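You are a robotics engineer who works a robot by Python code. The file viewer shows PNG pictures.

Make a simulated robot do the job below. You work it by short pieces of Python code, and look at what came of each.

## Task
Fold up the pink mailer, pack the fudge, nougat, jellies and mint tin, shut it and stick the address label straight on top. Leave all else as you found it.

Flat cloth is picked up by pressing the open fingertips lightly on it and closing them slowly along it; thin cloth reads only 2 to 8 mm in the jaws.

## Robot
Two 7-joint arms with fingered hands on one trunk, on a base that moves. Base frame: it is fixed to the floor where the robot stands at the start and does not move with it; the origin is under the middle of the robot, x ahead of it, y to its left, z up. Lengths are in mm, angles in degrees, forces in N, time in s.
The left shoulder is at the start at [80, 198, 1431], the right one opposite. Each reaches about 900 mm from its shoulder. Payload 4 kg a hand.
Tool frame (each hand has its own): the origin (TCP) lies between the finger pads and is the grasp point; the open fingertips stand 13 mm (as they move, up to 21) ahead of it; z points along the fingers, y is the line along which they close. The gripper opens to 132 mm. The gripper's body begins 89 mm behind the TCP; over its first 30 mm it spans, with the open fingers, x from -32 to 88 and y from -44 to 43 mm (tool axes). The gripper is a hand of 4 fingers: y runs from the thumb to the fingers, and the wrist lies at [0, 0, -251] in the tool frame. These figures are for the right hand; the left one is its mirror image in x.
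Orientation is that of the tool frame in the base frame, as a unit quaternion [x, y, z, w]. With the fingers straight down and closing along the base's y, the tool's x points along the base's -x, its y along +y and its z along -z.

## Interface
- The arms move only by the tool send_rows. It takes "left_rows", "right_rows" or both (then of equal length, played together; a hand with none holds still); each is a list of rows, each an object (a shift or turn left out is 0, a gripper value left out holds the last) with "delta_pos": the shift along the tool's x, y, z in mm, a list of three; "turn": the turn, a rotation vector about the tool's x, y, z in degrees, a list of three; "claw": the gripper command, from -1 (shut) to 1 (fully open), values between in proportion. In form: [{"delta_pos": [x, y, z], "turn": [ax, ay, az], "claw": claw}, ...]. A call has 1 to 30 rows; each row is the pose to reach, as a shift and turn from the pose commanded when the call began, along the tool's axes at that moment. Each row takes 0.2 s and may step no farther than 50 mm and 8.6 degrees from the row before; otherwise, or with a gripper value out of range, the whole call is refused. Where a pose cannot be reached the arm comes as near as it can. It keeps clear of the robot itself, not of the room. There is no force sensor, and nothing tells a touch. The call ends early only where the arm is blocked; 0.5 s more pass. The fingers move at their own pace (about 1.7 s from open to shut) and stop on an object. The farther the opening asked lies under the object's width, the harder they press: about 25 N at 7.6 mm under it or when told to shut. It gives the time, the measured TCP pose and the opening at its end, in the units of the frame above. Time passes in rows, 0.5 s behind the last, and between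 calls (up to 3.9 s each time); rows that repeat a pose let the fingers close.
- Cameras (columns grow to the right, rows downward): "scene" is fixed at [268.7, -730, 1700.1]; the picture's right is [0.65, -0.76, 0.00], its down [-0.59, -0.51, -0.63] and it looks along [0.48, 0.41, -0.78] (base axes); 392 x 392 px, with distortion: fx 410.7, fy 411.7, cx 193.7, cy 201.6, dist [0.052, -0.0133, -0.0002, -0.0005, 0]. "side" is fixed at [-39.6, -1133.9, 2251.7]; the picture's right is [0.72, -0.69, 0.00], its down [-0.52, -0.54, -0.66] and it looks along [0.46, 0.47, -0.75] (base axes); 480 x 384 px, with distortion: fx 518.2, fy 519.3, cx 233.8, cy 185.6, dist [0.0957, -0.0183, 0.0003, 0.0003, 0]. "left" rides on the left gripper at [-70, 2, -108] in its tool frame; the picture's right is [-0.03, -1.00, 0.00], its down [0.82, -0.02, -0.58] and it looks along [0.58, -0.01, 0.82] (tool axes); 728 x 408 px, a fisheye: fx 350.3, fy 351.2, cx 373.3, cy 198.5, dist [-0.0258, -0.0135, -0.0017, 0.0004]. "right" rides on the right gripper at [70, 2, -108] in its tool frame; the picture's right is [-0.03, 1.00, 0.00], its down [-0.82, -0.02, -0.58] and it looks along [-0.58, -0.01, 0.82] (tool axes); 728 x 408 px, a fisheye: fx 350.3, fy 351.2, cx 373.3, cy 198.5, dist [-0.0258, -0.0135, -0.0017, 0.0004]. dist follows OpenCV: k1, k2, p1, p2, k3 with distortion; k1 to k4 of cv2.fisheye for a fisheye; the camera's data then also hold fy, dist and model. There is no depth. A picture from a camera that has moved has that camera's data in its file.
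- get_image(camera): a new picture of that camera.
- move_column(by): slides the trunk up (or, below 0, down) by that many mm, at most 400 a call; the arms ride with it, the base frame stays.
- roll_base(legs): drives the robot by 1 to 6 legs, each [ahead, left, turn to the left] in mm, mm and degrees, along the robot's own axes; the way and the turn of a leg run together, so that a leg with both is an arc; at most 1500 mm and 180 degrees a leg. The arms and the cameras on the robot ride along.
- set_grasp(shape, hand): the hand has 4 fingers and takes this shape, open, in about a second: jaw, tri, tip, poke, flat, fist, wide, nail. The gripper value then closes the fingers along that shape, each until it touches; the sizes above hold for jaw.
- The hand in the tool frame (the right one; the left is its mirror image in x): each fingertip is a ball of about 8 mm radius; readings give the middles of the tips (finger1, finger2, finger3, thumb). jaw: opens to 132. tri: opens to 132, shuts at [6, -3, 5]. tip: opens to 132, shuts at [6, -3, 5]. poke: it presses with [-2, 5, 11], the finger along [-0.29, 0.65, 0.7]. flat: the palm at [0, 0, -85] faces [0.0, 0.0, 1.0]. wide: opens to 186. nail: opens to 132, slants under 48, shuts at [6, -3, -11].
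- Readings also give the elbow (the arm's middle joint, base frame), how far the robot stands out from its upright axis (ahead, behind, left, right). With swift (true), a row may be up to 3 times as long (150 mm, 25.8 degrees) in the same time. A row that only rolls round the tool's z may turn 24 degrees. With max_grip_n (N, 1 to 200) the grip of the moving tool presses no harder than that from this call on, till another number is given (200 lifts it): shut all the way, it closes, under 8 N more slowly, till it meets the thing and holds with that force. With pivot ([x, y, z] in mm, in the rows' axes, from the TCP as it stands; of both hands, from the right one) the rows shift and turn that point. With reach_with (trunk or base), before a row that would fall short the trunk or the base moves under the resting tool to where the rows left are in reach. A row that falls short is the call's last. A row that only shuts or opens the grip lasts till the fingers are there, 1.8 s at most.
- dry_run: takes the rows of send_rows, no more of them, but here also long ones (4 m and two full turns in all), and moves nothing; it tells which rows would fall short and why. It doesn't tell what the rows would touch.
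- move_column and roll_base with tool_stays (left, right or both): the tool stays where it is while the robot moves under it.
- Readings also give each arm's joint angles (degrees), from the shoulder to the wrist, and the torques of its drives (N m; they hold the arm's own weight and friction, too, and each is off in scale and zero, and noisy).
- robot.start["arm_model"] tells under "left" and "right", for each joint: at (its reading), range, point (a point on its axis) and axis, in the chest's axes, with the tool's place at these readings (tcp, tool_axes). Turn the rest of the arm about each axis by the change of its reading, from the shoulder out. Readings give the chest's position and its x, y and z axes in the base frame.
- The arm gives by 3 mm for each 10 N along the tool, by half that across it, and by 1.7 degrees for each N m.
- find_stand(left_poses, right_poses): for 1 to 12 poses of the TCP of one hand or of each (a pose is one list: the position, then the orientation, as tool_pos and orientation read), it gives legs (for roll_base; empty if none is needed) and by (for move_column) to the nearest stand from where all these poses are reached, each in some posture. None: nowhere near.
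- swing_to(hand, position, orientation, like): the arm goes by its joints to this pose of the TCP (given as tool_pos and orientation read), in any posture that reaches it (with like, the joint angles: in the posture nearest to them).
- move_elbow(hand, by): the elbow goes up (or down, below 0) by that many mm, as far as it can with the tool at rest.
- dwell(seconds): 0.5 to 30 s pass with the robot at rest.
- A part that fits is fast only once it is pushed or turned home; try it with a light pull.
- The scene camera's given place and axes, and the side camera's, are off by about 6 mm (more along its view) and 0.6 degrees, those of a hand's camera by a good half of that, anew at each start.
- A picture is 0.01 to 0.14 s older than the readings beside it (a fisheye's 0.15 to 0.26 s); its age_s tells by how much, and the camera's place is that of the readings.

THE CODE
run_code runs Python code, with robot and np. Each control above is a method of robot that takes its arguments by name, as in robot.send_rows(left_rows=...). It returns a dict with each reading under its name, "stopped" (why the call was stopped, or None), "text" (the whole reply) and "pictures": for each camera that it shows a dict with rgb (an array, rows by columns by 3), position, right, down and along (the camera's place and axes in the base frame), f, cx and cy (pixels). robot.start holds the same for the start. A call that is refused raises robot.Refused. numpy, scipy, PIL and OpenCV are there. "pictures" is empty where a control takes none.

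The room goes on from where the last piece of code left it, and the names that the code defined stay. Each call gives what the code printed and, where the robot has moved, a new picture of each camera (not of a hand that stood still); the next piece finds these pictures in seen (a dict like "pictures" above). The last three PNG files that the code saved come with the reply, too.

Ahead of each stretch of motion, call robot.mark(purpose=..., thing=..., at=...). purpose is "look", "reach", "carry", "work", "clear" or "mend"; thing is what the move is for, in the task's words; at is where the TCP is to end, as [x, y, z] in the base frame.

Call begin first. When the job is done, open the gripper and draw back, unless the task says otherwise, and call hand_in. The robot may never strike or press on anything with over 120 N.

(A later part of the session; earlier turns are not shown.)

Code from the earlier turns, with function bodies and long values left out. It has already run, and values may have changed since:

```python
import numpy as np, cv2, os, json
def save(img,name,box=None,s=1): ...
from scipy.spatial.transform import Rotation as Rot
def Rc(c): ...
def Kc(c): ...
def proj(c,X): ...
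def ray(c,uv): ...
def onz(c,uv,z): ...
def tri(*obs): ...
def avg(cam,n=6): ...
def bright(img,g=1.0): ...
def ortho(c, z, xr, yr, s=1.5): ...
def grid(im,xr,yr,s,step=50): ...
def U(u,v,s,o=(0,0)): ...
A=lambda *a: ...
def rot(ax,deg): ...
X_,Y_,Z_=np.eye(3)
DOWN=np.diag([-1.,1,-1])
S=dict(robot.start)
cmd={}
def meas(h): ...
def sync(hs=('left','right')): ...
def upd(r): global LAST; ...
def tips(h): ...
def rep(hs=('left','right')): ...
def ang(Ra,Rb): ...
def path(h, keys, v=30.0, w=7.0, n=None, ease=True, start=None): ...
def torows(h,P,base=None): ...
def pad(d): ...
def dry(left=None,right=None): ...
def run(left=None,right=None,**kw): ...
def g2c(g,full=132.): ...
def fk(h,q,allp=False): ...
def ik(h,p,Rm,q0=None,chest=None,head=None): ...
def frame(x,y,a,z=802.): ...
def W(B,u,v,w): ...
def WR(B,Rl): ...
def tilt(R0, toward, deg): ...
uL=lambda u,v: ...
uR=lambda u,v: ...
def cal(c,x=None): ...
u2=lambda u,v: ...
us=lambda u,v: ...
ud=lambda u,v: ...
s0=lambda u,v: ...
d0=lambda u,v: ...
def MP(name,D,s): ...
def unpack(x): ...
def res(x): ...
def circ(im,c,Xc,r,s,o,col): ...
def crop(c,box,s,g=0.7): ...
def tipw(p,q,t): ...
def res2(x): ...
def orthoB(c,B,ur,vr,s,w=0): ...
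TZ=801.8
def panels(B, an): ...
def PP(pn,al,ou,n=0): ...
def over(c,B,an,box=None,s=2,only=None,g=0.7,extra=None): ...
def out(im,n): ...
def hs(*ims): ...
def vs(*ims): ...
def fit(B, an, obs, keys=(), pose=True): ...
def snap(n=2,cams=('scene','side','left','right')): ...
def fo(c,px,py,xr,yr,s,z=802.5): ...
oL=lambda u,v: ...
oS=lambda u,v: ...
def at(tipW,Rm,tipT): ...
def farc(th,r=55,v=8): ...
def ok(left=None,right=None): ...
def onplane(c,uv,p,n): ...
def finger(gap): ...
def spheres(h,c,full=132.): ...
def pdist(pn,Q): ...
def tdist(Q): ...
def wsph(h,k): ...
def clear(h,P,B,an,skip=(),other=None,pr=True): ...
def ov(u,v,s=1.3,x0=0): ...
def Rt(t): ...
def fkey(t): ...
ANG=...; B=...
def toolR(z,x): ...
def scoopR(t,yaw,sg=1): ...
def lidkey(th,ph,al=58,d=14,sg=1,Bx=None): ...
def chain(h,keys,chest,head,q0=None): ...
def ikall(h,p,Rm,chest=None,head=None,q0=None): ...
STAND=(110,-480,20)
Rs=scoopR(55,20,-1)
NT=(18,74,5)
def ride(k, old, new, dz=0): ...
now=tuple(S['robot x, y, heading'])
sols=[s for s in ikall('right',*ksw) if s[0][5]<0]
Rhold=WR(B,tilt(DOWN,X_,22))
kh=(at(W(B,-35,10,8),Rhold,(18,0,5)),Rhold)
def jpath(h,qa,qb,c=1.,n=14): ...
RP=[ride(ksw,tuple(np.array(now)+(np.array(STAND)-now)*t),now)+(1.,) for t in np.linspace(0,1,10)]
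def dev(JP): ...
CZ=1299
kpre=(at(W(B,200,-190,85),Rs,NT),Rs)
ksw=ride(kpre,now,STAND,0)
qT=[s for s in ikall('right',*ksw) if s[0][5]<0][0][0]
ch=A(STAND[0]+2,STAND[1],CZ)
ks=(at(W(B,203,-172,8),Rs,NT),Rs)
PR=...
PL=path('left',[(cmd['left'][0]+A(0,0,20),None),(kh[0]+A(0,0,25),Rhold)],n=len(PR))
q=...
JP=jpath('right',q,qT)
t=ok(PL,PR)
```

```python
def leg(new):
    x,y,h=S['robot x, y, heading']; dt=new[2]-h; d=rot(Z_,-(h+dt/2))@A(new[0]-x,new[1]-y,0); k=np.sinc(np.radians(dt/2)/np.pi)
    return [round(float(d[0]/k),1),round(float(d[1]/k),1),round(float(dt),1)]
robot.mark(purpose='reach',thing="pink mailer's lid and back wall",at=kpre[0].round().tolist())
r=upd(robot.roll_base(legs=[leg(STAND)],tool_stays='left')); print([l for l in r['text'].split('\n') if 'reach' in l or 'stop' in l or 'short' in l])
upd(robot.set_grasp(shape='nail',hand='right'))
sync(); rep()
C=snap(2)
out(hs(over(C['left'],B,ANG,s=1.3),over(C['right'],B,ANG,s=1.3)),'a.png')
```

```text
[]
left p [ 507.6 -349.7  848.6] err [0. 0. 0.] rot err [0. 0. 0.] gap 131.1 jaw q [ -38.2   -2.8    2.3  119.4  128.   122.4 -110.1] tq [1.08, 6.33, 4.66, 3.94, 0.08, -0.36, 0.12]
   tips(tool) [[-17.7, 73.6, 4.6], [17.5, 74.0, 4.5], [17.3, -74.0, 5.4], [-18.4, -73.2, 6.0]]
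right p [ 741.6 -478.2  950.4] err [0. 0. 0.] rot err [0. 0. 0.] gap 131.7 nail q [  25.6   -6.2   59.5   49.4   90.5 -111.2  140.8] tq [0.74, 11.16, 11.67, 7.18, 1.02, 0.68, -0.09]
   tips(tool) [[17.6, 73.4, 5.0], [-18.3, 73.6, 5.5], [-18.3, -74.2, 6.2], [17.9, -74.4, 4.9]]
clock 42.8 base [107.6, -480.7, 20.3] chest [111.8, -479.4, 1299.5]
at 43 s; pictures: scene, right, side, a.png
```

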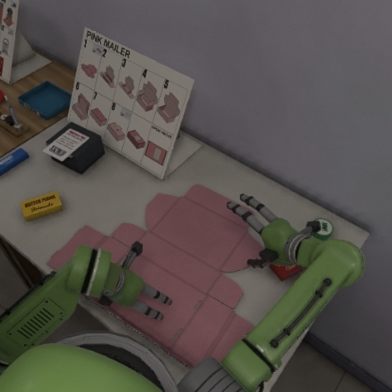

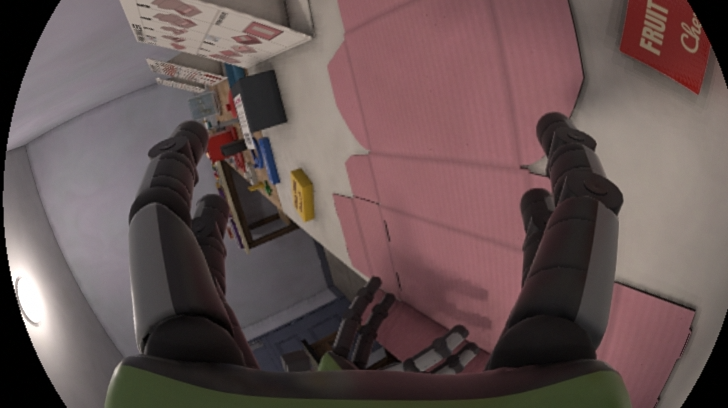

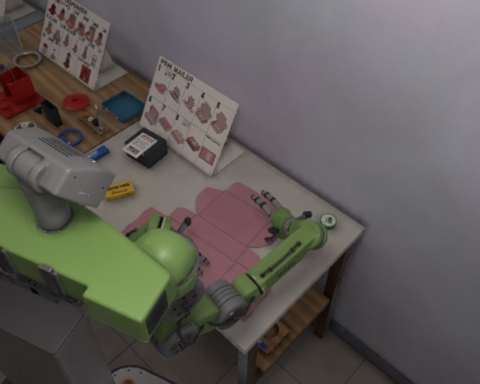

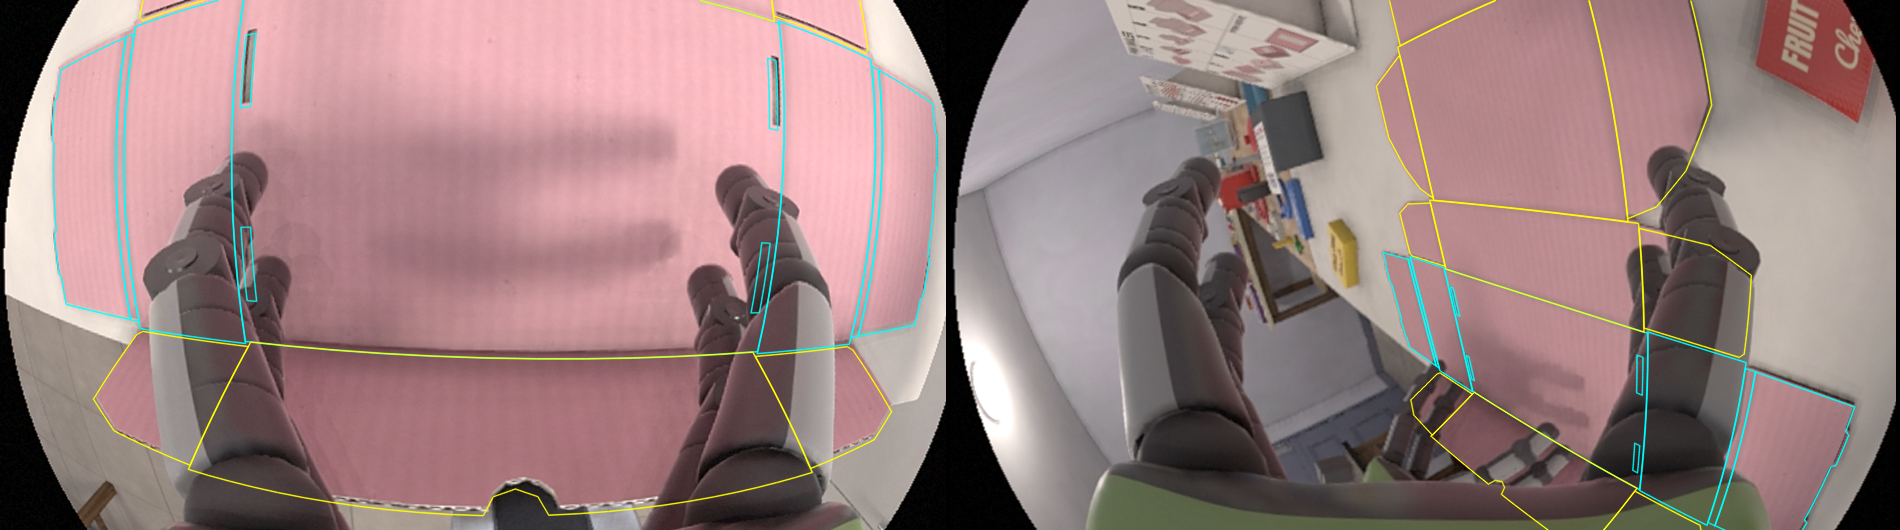

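```python
ANG['F']=73
nrm=A(-0.51,-0.86,0)   # outward normal of the flap's slanted edge
E0=A(208,-166,0)
def nailk(off,h,Rm=None): Rm=Rs if Rm is None else Rm; q=E0+nrm*off; return (at(W(B,q[0],q[1],-2.5+h),Rm,NT),Rm)
PR=path('right',[nailk(16,22)],v=25)+[nailk(15,h)+(1.,) for h in(16,12,9)]
kh=(at(W(B,-35,10,3.5),Rhold,(18,0,5)),Rhold)
PL=path('left',[kh],v=8)
t=ok(PL,PR); print(t); clear('right',PR,B,ANG)
robot.mark(purpose='reach',thing="pink mailer's lid flap",at=PR[-1][0].round().tolist())
run(PL,PR); rep(); print((tips('right')-B[0])@B[1]); print((tips('left')-B[0])@B[1])
C=snap(2)
out(over(C['right'],B,ANG,(450,20,700,260),4,only=('DR','BR')),'a.png')
```

```text
every row is in reach
right table:68 table:47 table:27 table:14 table:8 table:4 table:1
left p [ 509.2 -348.9  821.7] err [0.3 1.8 5. ] rot err [-0.1 -0.1  0. ] gap 131.9 jaw q [ -37.7   -2.8    0.   116.7  133.2  114.4 -105.3] tq [0.6, 3.11, 1.41, 1.17, 0.51, 0.34, -0.06]
   tips(tool) [[-17.7, 73.6, 4.6], [18.2, 75.0, 5.4], [18.0, -74.0, 6.0], [-17.2, -74.4, 4.3]]
right p [ 741.6 -469.2  873.3] err [-0.6 -0.   1.5] rot err [ 0.  -0.1 -0. ] gap 131.7 nail q [  24.3   -2.9   49.2   45.5   85.7 -100.9  127.7] tq [0.17, 10.3, 10.47, 6.36, 0.64, 0.4, -0.05]
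   tips(tool) [[17.6, 73.4, 5.0], [-18.1, 73.4, 5.5], [-18.3, -74.2, 6.2], [17.9, -74.4, 4.9]]
clock 44.7 base [107.6, -480.7, 20.3] chest [110.6, -479.6, 1301.5]
[[ 199.5 -178.3    8.5]
 [ 166.1 -165.7    8.2]
 [ 195.   -85.6  128.7]
 [ 228.7  -98.9  129.7]]
[[ -1.6  85.3  22.1]
 [-34.5  86.7   7.9]
 [-34.  -62.3   7.7]
 [ -2.  -62.7  22.5]]
at 45 s; pictures: scene, right, left, side, a.png
```

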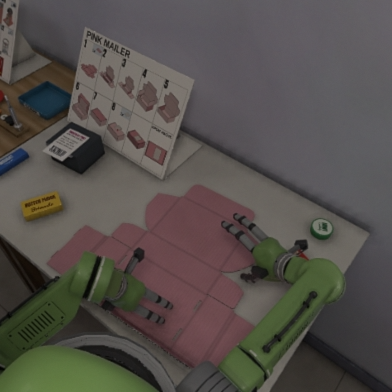

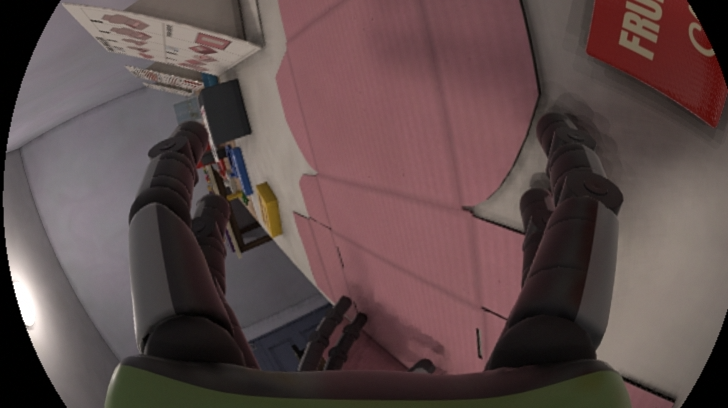

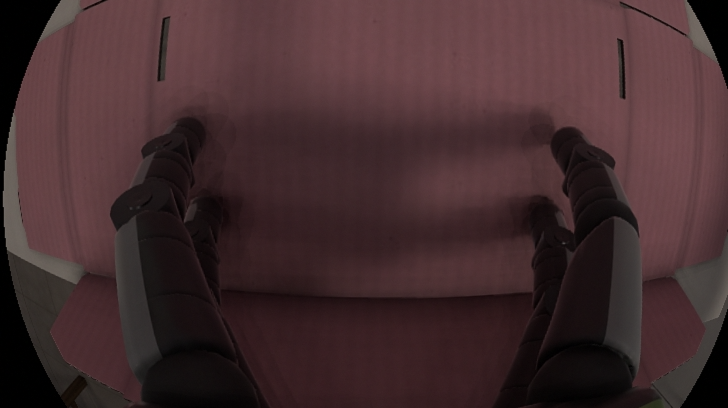

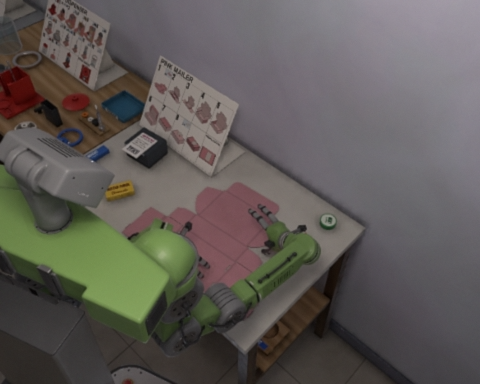

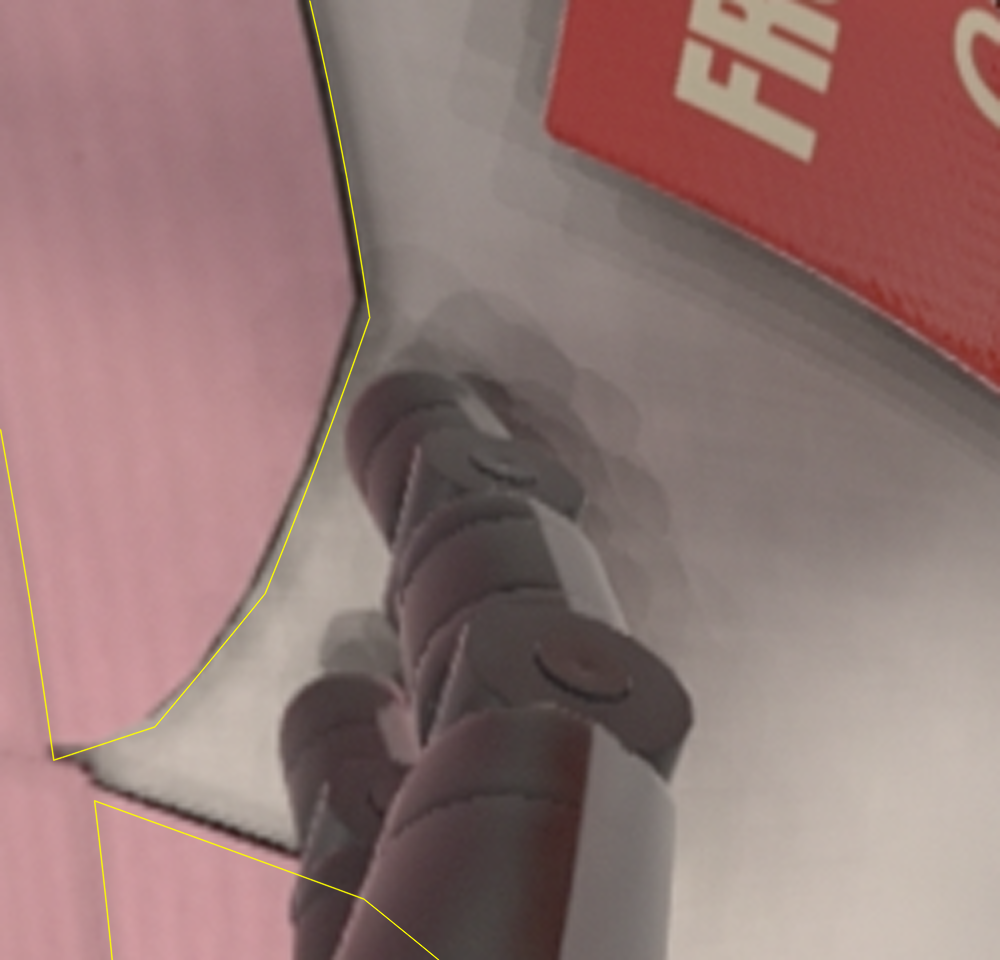

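```python
def toB(Xw): return (np.asarray(Xw)-B[0])@B[1]
cr=cal(C['right'])
ED=np.array([toB(onz(cr,U(*p,4,(450,20)),TZ)) for p in[(355,297),(335,370),(310,450),(262,560),(200,665),(53,746)]]); print(ED)
f1=toB(tips('right')[0]); tdir=(ED[2]-ED[0]); tdir/=np.linalg.norm(tdir); nrm=A(-tdir[1],tdir[0],0); nrm*=np.sign(-nrm[1])
dist=(f1-ED[1])@nrm; E0=f1-nrm*dist; E0[2]=0; print(nrm,dist,E0)
PR=[nailk(o,h)+(1.,) for o,h in((dist-2,7),(dist-6,6.5),(dist-10,6.5),(4.5,6.5),(3,6.5))]
robot.mark(purpose='work',thing="pink mailer's lid flap",at=PR[-1][0].round().tolist())
run(right=PR); rep(); print(toB(tips('right')))
Cp=C; C=snap(2)
out(hs(over(C['right'],B,ANG,(450,20,700,260),3.5,only=('DR','BR')),crop(C['scene'],(190,200,300,300),8)),'a.png')
```

```text
[[ 215.2 -167.5    0. ]
 [ 207.2 -163.5    0. ]
 [ 198.  -158.6    0. ]
 [ 184.2 -149.6    0. ]
 [ 169.1 -137.8    0. ]
 [ 152.3 -107.8    0. ]]
[-0.5 -0.9  0. ] 16.7250913631483 [ 207.2 -163.5    0. ]
left p [ 509.3 -348.9  821.3] err [0.4 1.8 4.6] rot err [ 0.  -0.2  0.1] gap 131.4 jaw q [ -37.7   -2.7   -0.1  116.5  133.2  114.3 -105.2] tq [0.61, 2.83, 1.93, 1.58, 0.79, 0.35, -0.04]
   tips(tool) [[-17.7, 73.6, 4.6], [18.2, 75.0, 5.4], [18.0, -75.2, 5.3], [-17.2, -74.4, 4.3]]
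right p [ 748.4 -458.2  874. ] err [ 2.3 -2.3  4.7] rot err [-0.6  0.2 -0.1] gap 131.2 nail q [ 22.6  -1.7  48.6  44.8  84.2 -99.2 128. ] tq [-0.09, 9.5, 8.38, 5.13, 0.35, 0.19, -0.19]
   tips(tool) [[17.6, 73.4, 5.0], [-18.1, 73.4, 5.5], [-18.3, -74.2, 6.2], [17.9, -74.4, 4.9]]
clock 46.2 base [107.6, -480.7, 20.3] chest [110.2, -479.9, 1301.4]
[[ 207.3 -168.9    9.6]
 [ 173.9 -156.3    9.4]
 [ 203.5  -75.   128.9]
 [ 237.1  -88.3  129.8]]
at 46 s; pictures: scene, right, side, a.png
```

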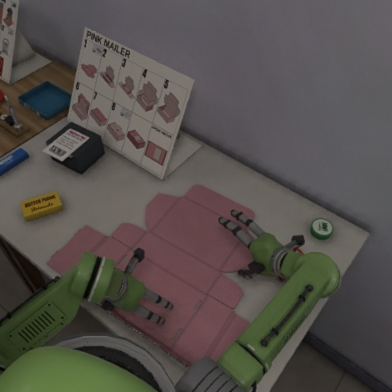

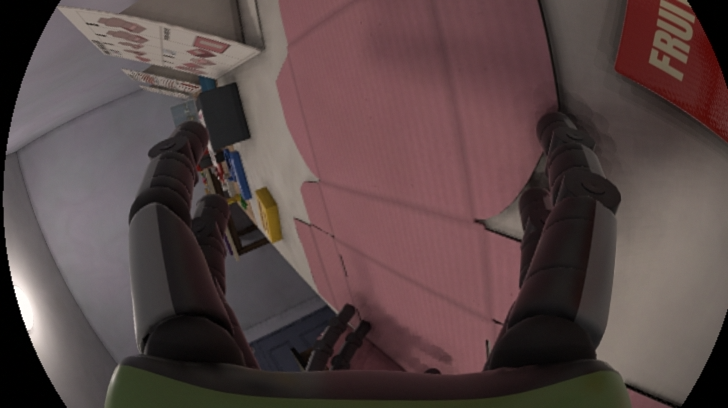

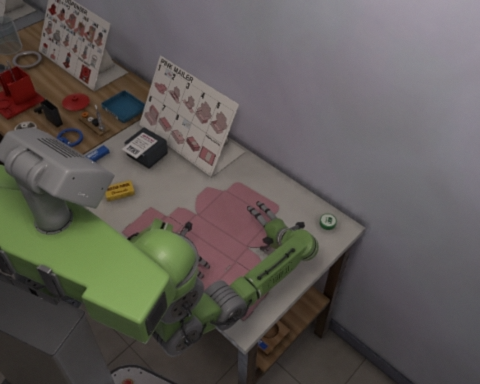

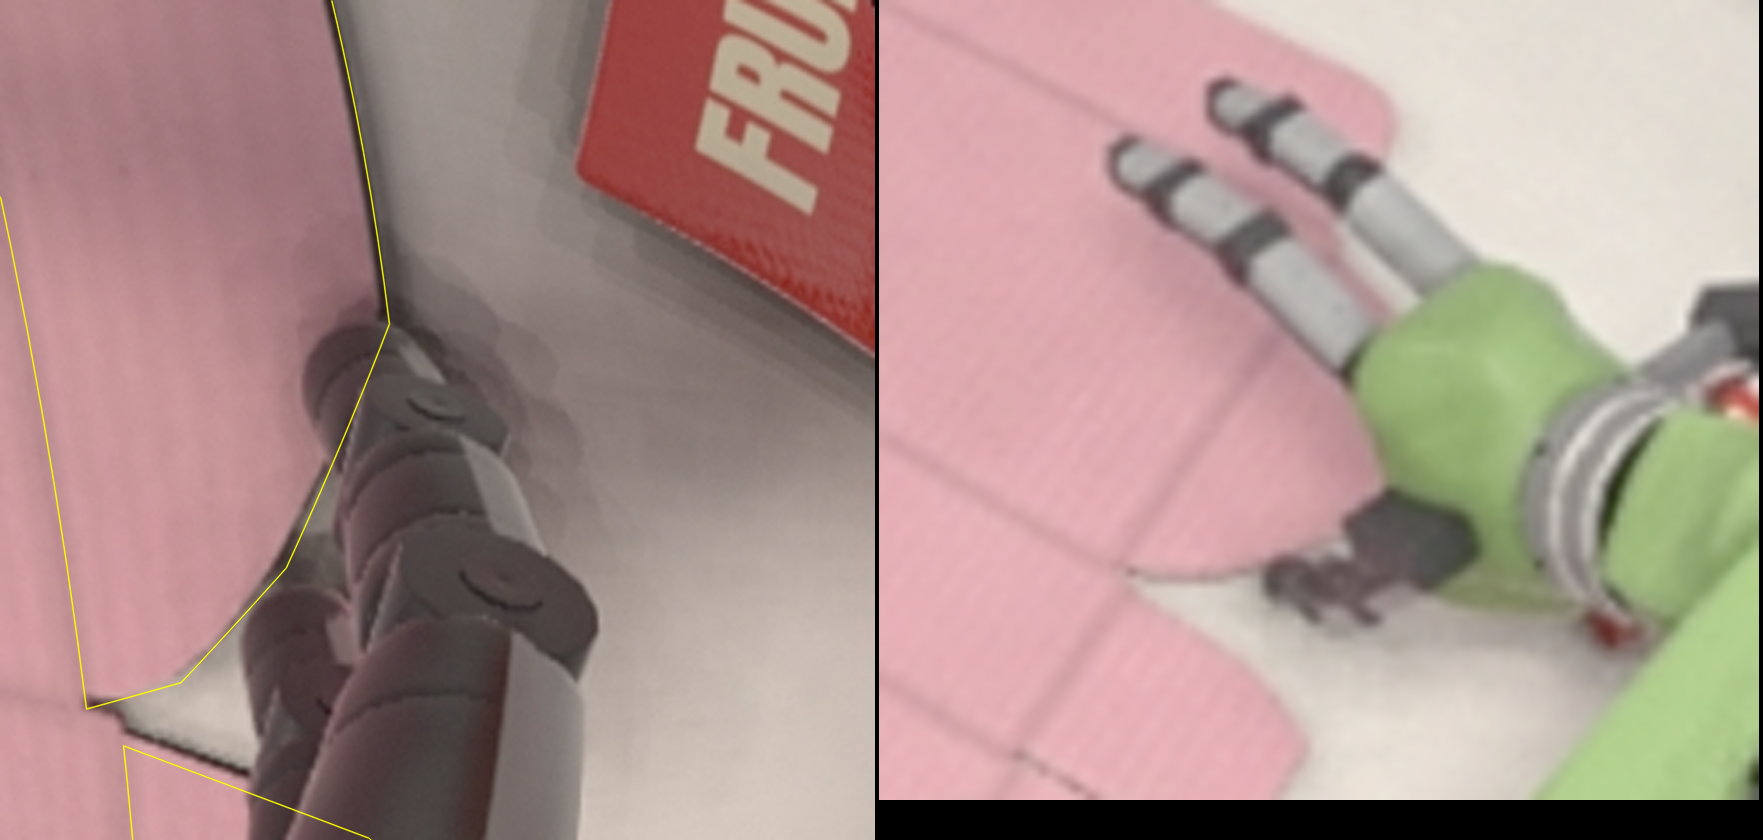

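```python
def notch(th,comp=3.5,d0=56,u0=207.2):
    t=np.radians(th); r=d0-comp
    return (at(W(B,u0+1,-107.5-r*np.cos(t),r*np.sin(t)+8),Rs,NT),Rs,1.)
PR=[nailk(o,h)+(1.,) for o,h in((0,8),(-3.5,8.5))]+[notch(t) for t in(1,6,12,18)]
robot.mark(purpose='work',thing="pink mailer's lid flap",at=PR[-1][0].round().tolist())
run(right=PR); rep(); print(toB(tips('right')))
C=snap(2)
out(hs(over(C['right'],B,{**ANG,'DR':18},(450,20,700,300),3,only=('DR','BR')),over(C['scene'],B,{**ANG,'DR':18},(190,200,300,300),8)),'a.png')
```

```text
left p [ 509.4 -349.   821.4] err [0.5 1.7 4.7] rot err [-0.1  0.   0. ] gap 131.4 jaw q [ -37.8   -2.7    0.   116.6  133.1  114.5 -105.3] tq [0.18, 3.48, 1.94, 1.56, 0.56, 0.36, 0.11]
   tips(tool) [[-17.7, 73.6, 4.6], [18.2, 75.0, 5.4], [17.2, -74.0, 5.2], [-17.2, -74.4, 4.3]]
right p [ 748.6 -447.6  888.9] err [ 1.3 -0.7 -0.6] rot err [-0.  -0.1  0.1] gap 131.7 nail q [ 21.6  -2.4  50.6  45.5  84.6 -99.5 130.3] tq [0.83, 11.34, 11.52, 7.43, 0.98, 0.59, -0.1]
   tips(tool) [[18.0, 74.7, 5.9], [-17.5, 73.8, 5.2], [-18.3, -74.2, 6.2], [17.9, -74.4, 4.9]]
clock 48.6 base [107.6, -480.6, 20.3] chest [110.9, -479.4, 1301.4]
[[ 209.7 -158.    22.6]
 [ 176.3 -146.    23.6]
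 [ 204.5  -65.   144.3]
 [ 238.2  -78.2  145.3]]
at 49 s; pictures: scene, right, side, a.png
```

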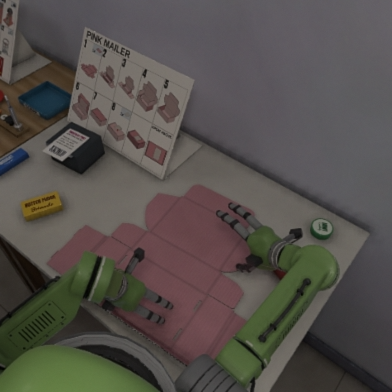

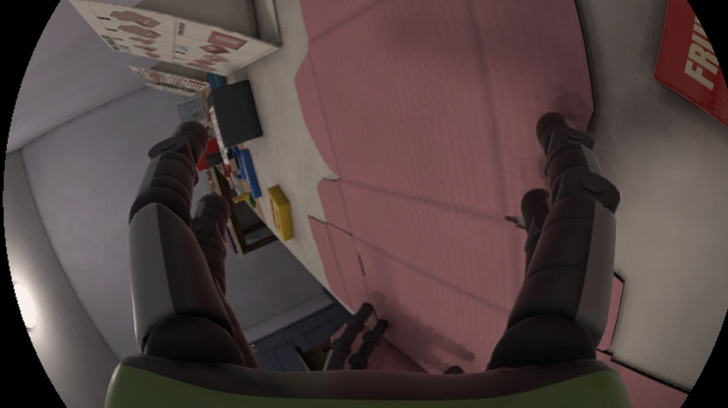

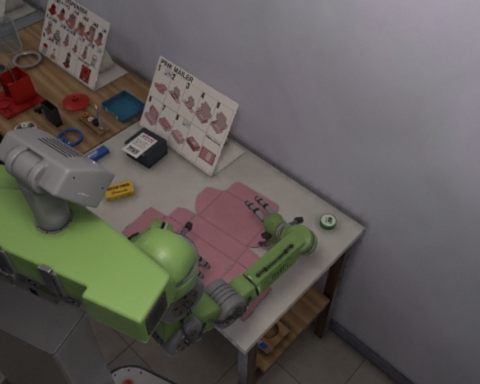

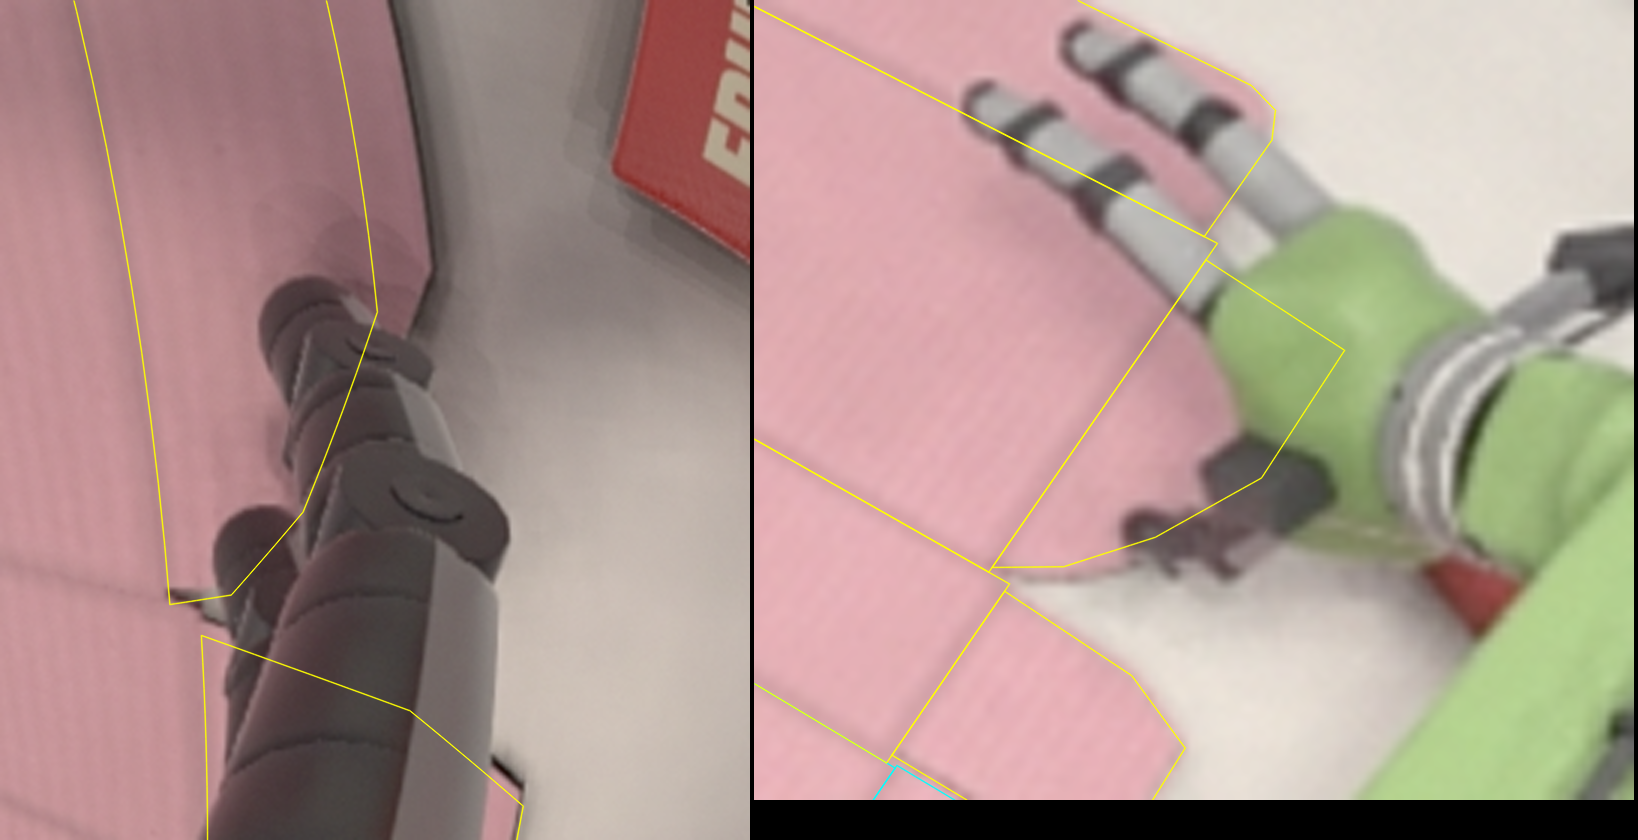

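```python
Cq=C
def corner(c,uv,s=8,r=22,g=0.6):
    x,y=int(uv[0]),int(uv[1]); box=(max(0,x-r),max(0,y-r),x+r,y+r); return crop(c,box,s,g),box
ims=[]
for c in (Cp['right'],Cq['right']):
    pn=panels(B,ANG); row=[]
    for Xw in (PP(pn['DR'],65,61.5),PP(pn['DR'],2,0),PP(pn['base'],-116,77.5),PP(pn['DL'],2,0)):
        im,box=corner(c,proj(cal(c),Xw)); row.append(im); print(box,end=' ')
    print(); ims.append(hs(*row))
out(vs(*ims),'a.png')
out(hs(crop(Cp['right'],(510,85,630,235),6,0.5),crop(Cq['right'],(510,85,630,235),6,0.5)),'b.png')
```

```text
(519, 76, 563, 120) (440, 187, 484, 231) (460, 288, 504, 332) (296, 152, 340, 196) 
(575, 93, 619, 137) (484, 199, 528, 243) (497, 297, 541, 341) (318, 157, 362, 201)
at 49 s; pictures: a.png, b.png
```

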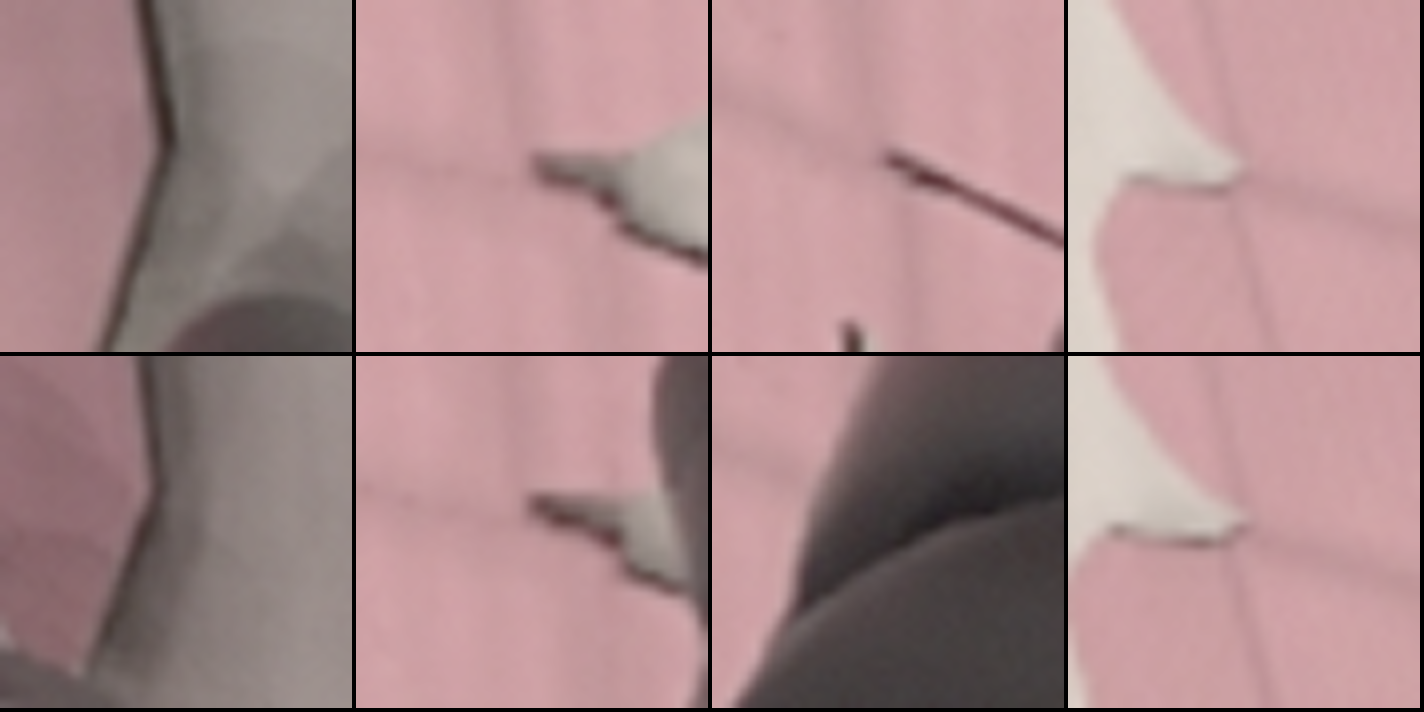

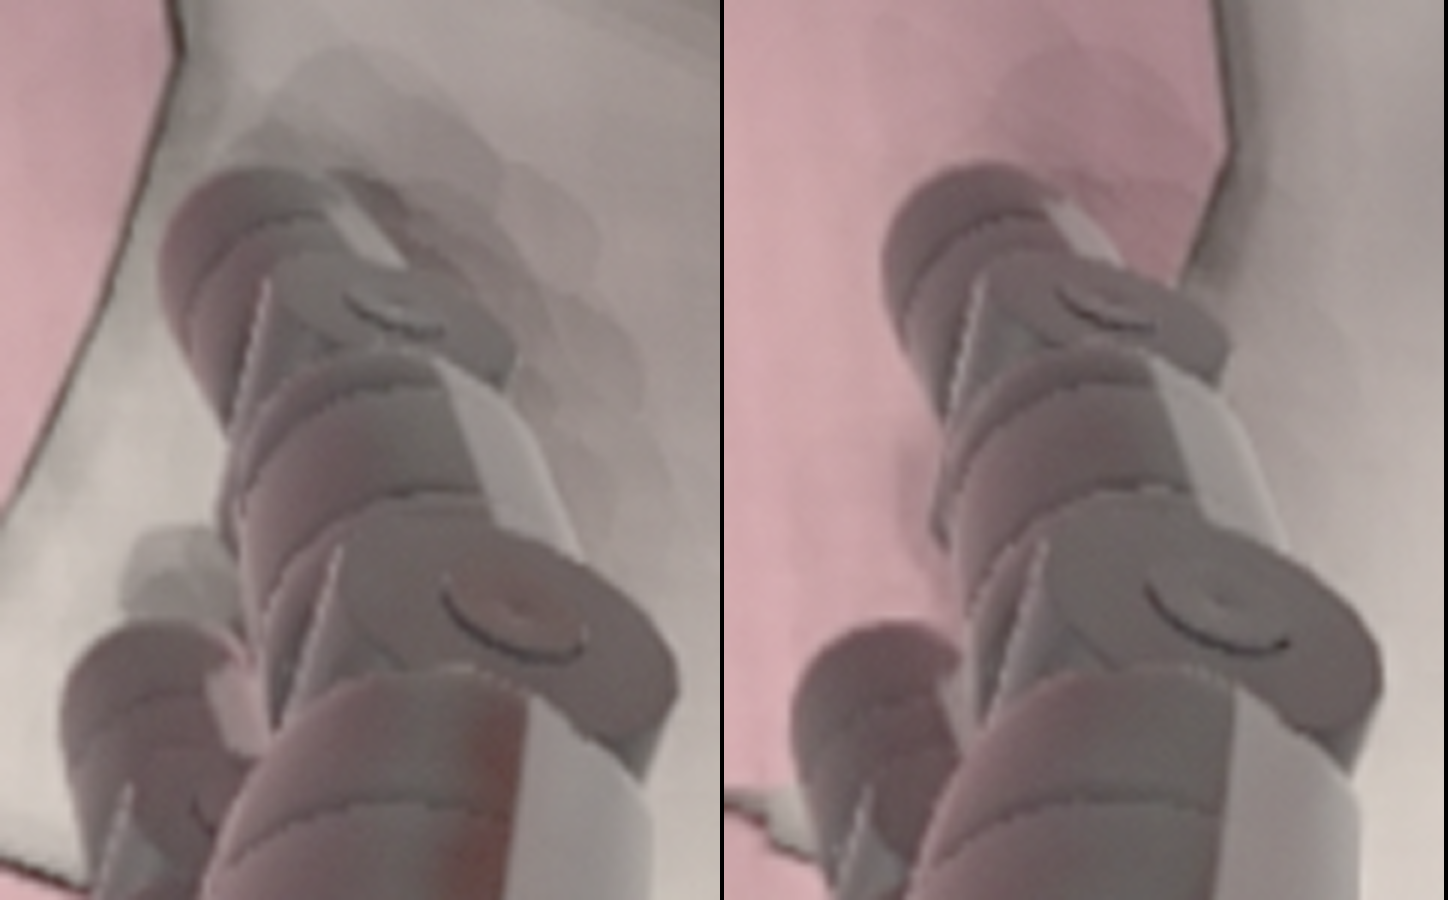

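```python
c1,c2=cal(Cp['right']),cal(Cq['right'])
for nm,p1,p2 in[('corner',U(158,143,8,(519,76)),U(148,492-356,8,(575,93))),('notchR',U(531-356,165,8,(440,187)),U(527-356,506-356,8,(484,199))),('notchL',U(1243-1068,170,8,(296,152)),U(1249-1068,524-356,8,(318,157)))]:
    print(nm,toB(onz(c1,p1,TZ)),toB(onz(c2,p2,TZ)),toB(tri((c1,p1),(c2,p2))[0]),ray(c2,p2))
print(toB(onz(c1,U(888-712,157,8,(460,288)),TZ)))
out(crop(Cq['right'],(480,0,728,400),3,0.5),'a.png')
```

```text
corner [ 215.4 -167.5    0. ] [ 215.7 -167.1    0. ] [ 215.2 -166.    -2.6] [-0.2  0.4 -0.9]
notchR [ 151.3 -106.5    0. ] [ 152.3 -106.8    0. ] [ 151.7 -106.6   -0.1] [-0.5  0.5 -0.7]
notchL [151.2 109.6   0. ] [152.6 107.6   0. ] [152.8 104.7   1.6] [-0.3  0.9 -0.4]
[  79.8 -114.9    0. ]
at 49 s; pictures: a.png
```

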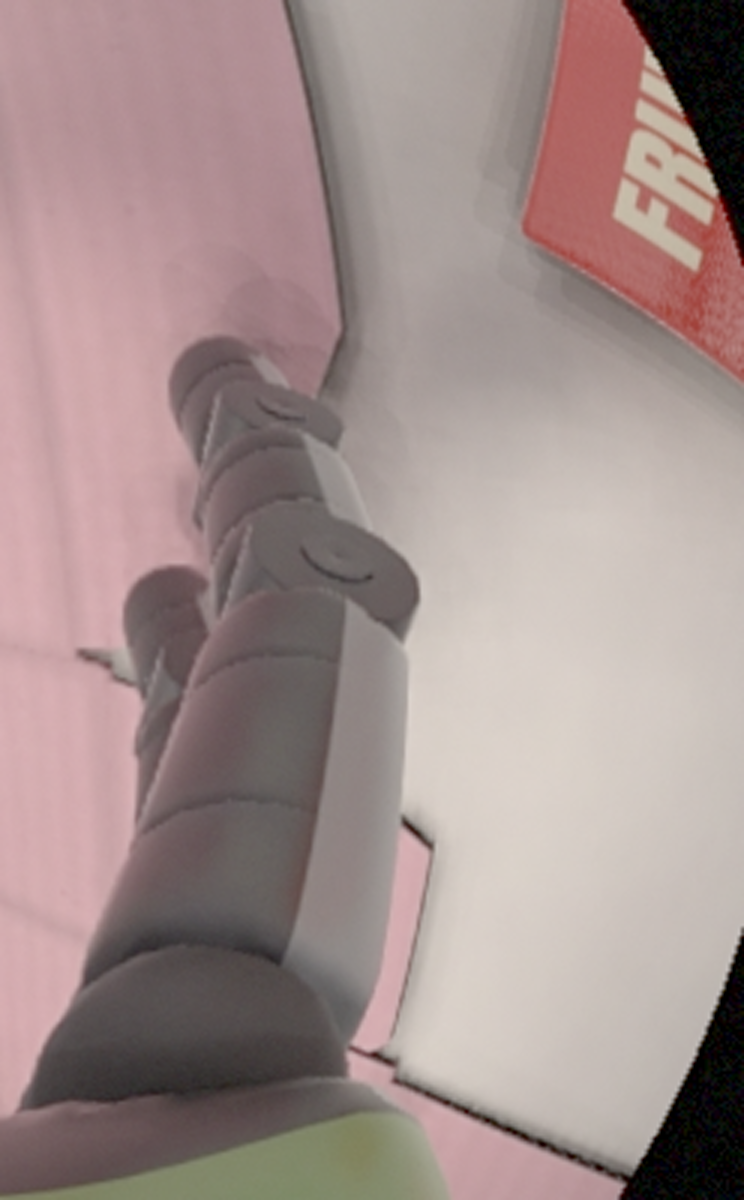

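```python
B=frame(*(W(B,2.5,0.5,0)[:2]),7.2,TZ)
sync(['right'])
Rn=scoopR(10,25,-1)
kk=(W(B,207,-158,45),Rn,g2c(44))
PR=path('right',[(cmd['right'][0]+A(0,-10,8),scoopR(45,21,-1),0.8),kk],v=20)
t=ok(None,PR); print(t); clear('right',PR,B,ANG)
robot.mark(purpose='mend',thing="pink mailer's lid flap",at=kk[0].round().tolist())
run(right=PR); rep(['right']); print(toB(tips('right')))
C=snap(2)
out(crop(C['right'],(130,60,620,400),3,0.5),'a.png')
out(hs(crop(C['scene'],(190,170,320,300),6),crop(C['side'],(230,160,330,260),7.8)),'b.png')
```

```text
every row is in reach
right DR:21 DR:34 DR:45 table:51 table:51 table:45 table:35 table:30
right p [ 756.8 -487.   846.3] err [-0.9  1.1 -0.5] rot err [ 0.   0.2 -0.2] gap 48.5 nail q [   7.8    9.9   52.8   34.6   45.7 -112.9  158.2] tq [0.54, 13.52, 12.36, 7.41, 0.25, 0.25, -0.06]
   tips(tool) [[17.5, 27.4, -11.5], [-18.2, 28.0, -11.7], [-17.4, -27.5, -11.9], [17.8, -29.7, -6.4]]
clock 50.7 base [107.6, -480.7, 20.3] chest [110.8, -478.9, 1301.2]
[[ 209.7 -190.5   51. ]
 [ 177.2 -175.8   51.2]
 [ 201.2 -126.8   61. ]
 [ 234.3 -138.9   55.9]]
at 51 s; pictures: scene, right, side, a.png, b.png
```

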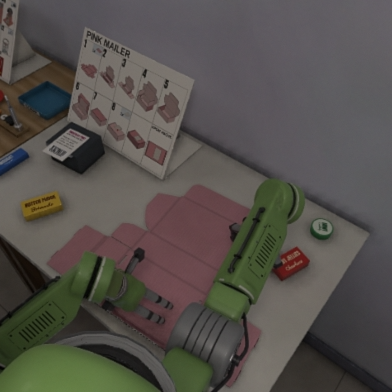

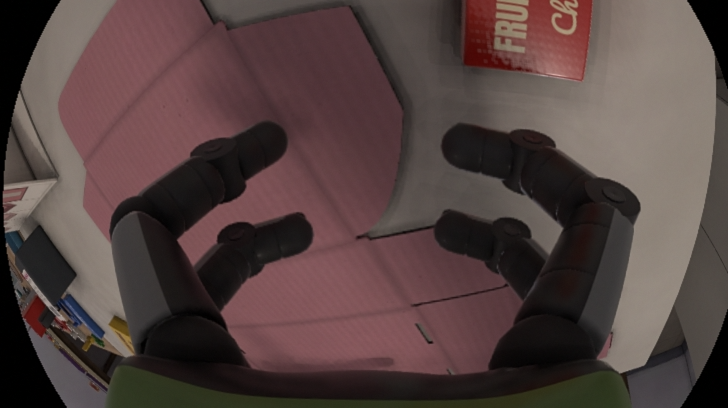

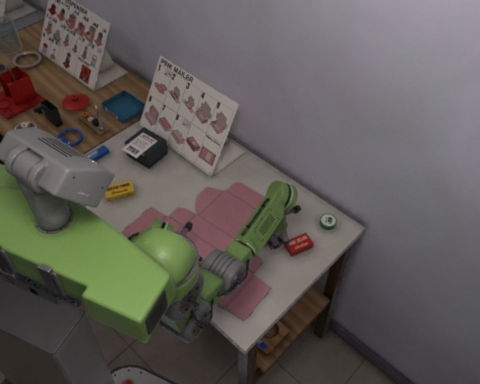

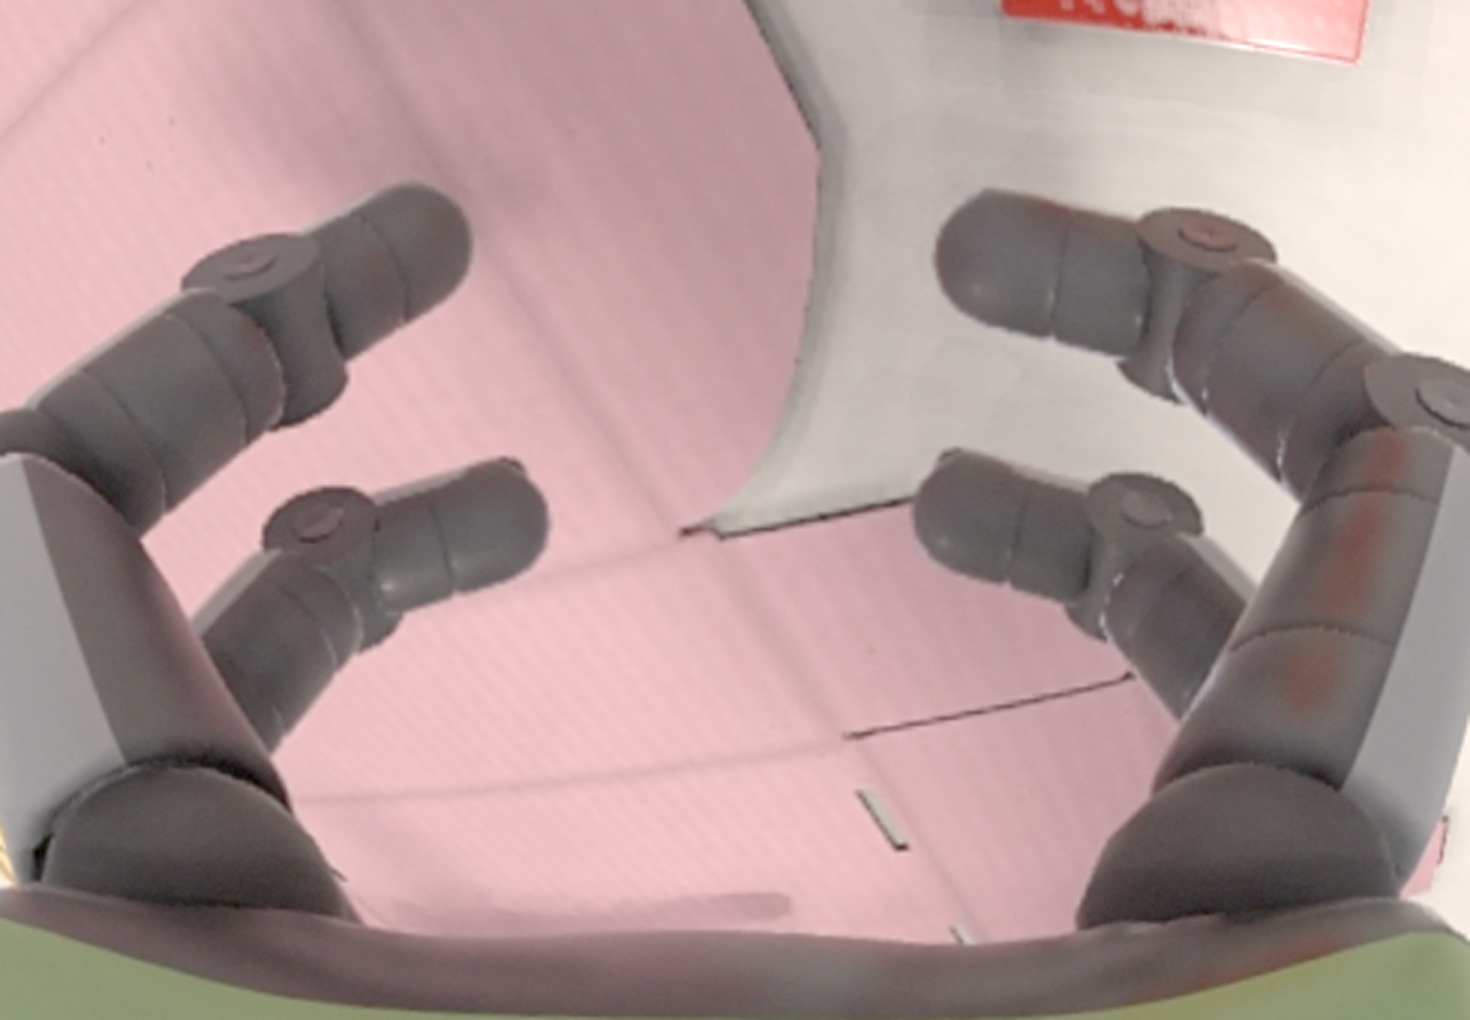

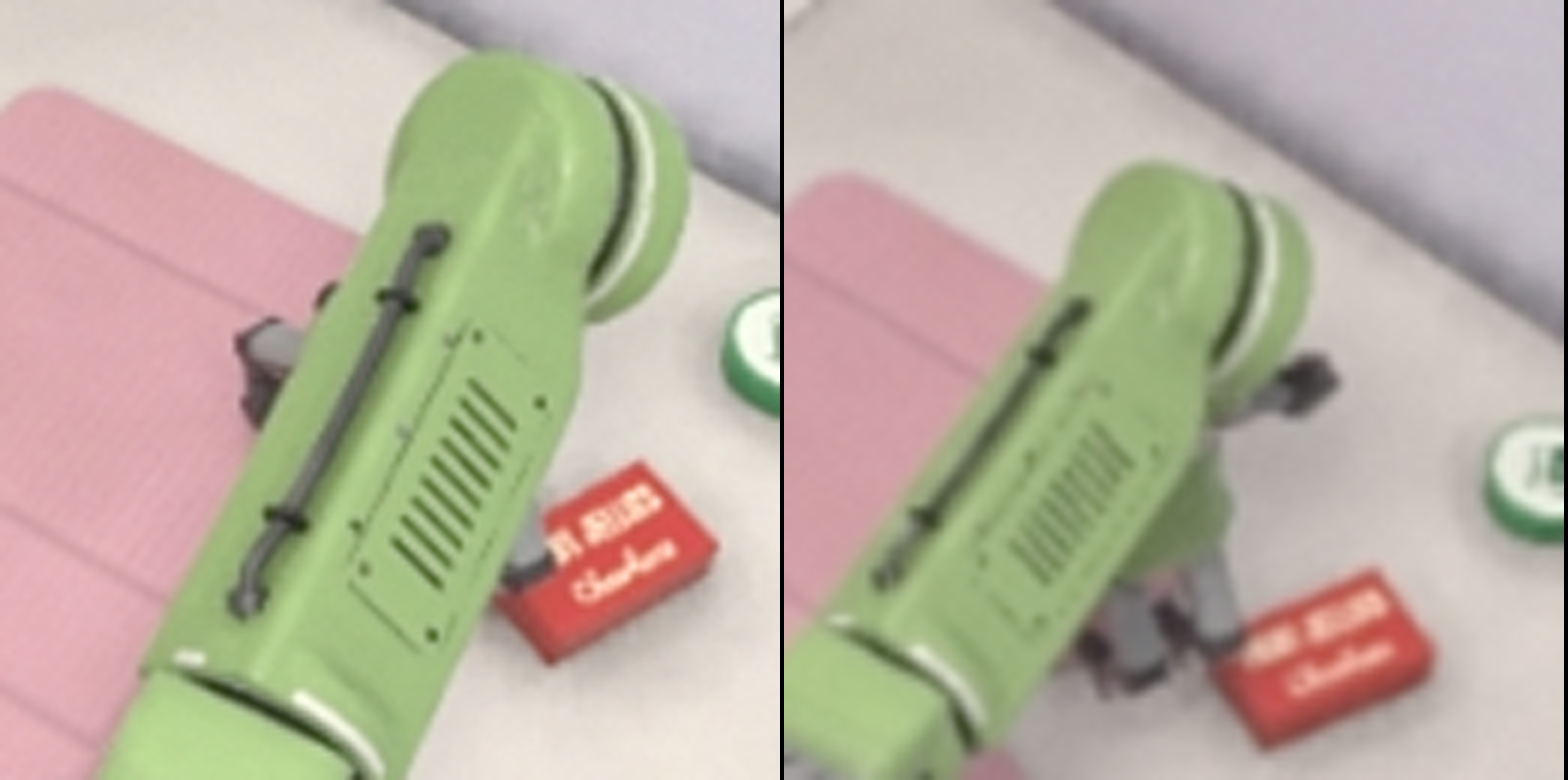

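```python
pr,Rr=meas('right'); cr=cal(C['right'])
def tl(uv,xo,s=3,o=(130,60)): return Rr.T@(onplane(cr,U(*uv,s,o),pr+Rr@A(xo,0,0),Rr[:,0])-pr)
for nm,uv,xo in[('f1 tip',(1000,257),18),('f1 DIP',(1207,235),27),('f1 PIP',(1445,397),28),('f2 tip',(965,508),-18),('f2 DIP',(1145,507),-9),('f2 nail',(945,453),-18),('f2 nail',(945,453),-22),('th tip',(410,245),18),('th DIP',(250,263),27),('f3 tip',(495,515),-18),('f3 DIP',(318,520),-9),('f3 nail',(518,461),-18)]:
    print(nm,tl(uv,xo))
C=snap(8,('right',))
out(hs(crop(C['right'],(270,195,325,255),12,0.4),crop(C['right'],(425,195,480,255),12,0.4)),'a.png')
out(hs(crop(C['right'],(235,110,300,175),10,0.4),crop(C['right'],(435,110,500,175),10,0.4)),'b.png')
```

```text
f1 tip [18.  32.6 -7.9]
f1 DIP [ 27.   51.8 -19.9]
f1 PIP [ 28.   62.8 -51.1]
f2 tip [-18.   32.   -8.6]
f2 DIP [ -9.   51.7 -20.3]
f2 nail [-18.   31.2   3.2]
f2 nail [-22.   32.4   8.4]
th tip [ 18.  -36.4  -0.6]
th DIP [ 27.  -47.2 -21.1]
f3 tip [-18.  -29.8  -8.3]
f3 DIP [ -9.  -49.2 -19.8]
f3 nail [-18.  -28.6   3.3]
at 51 s; pictures: a.png, b.png
```

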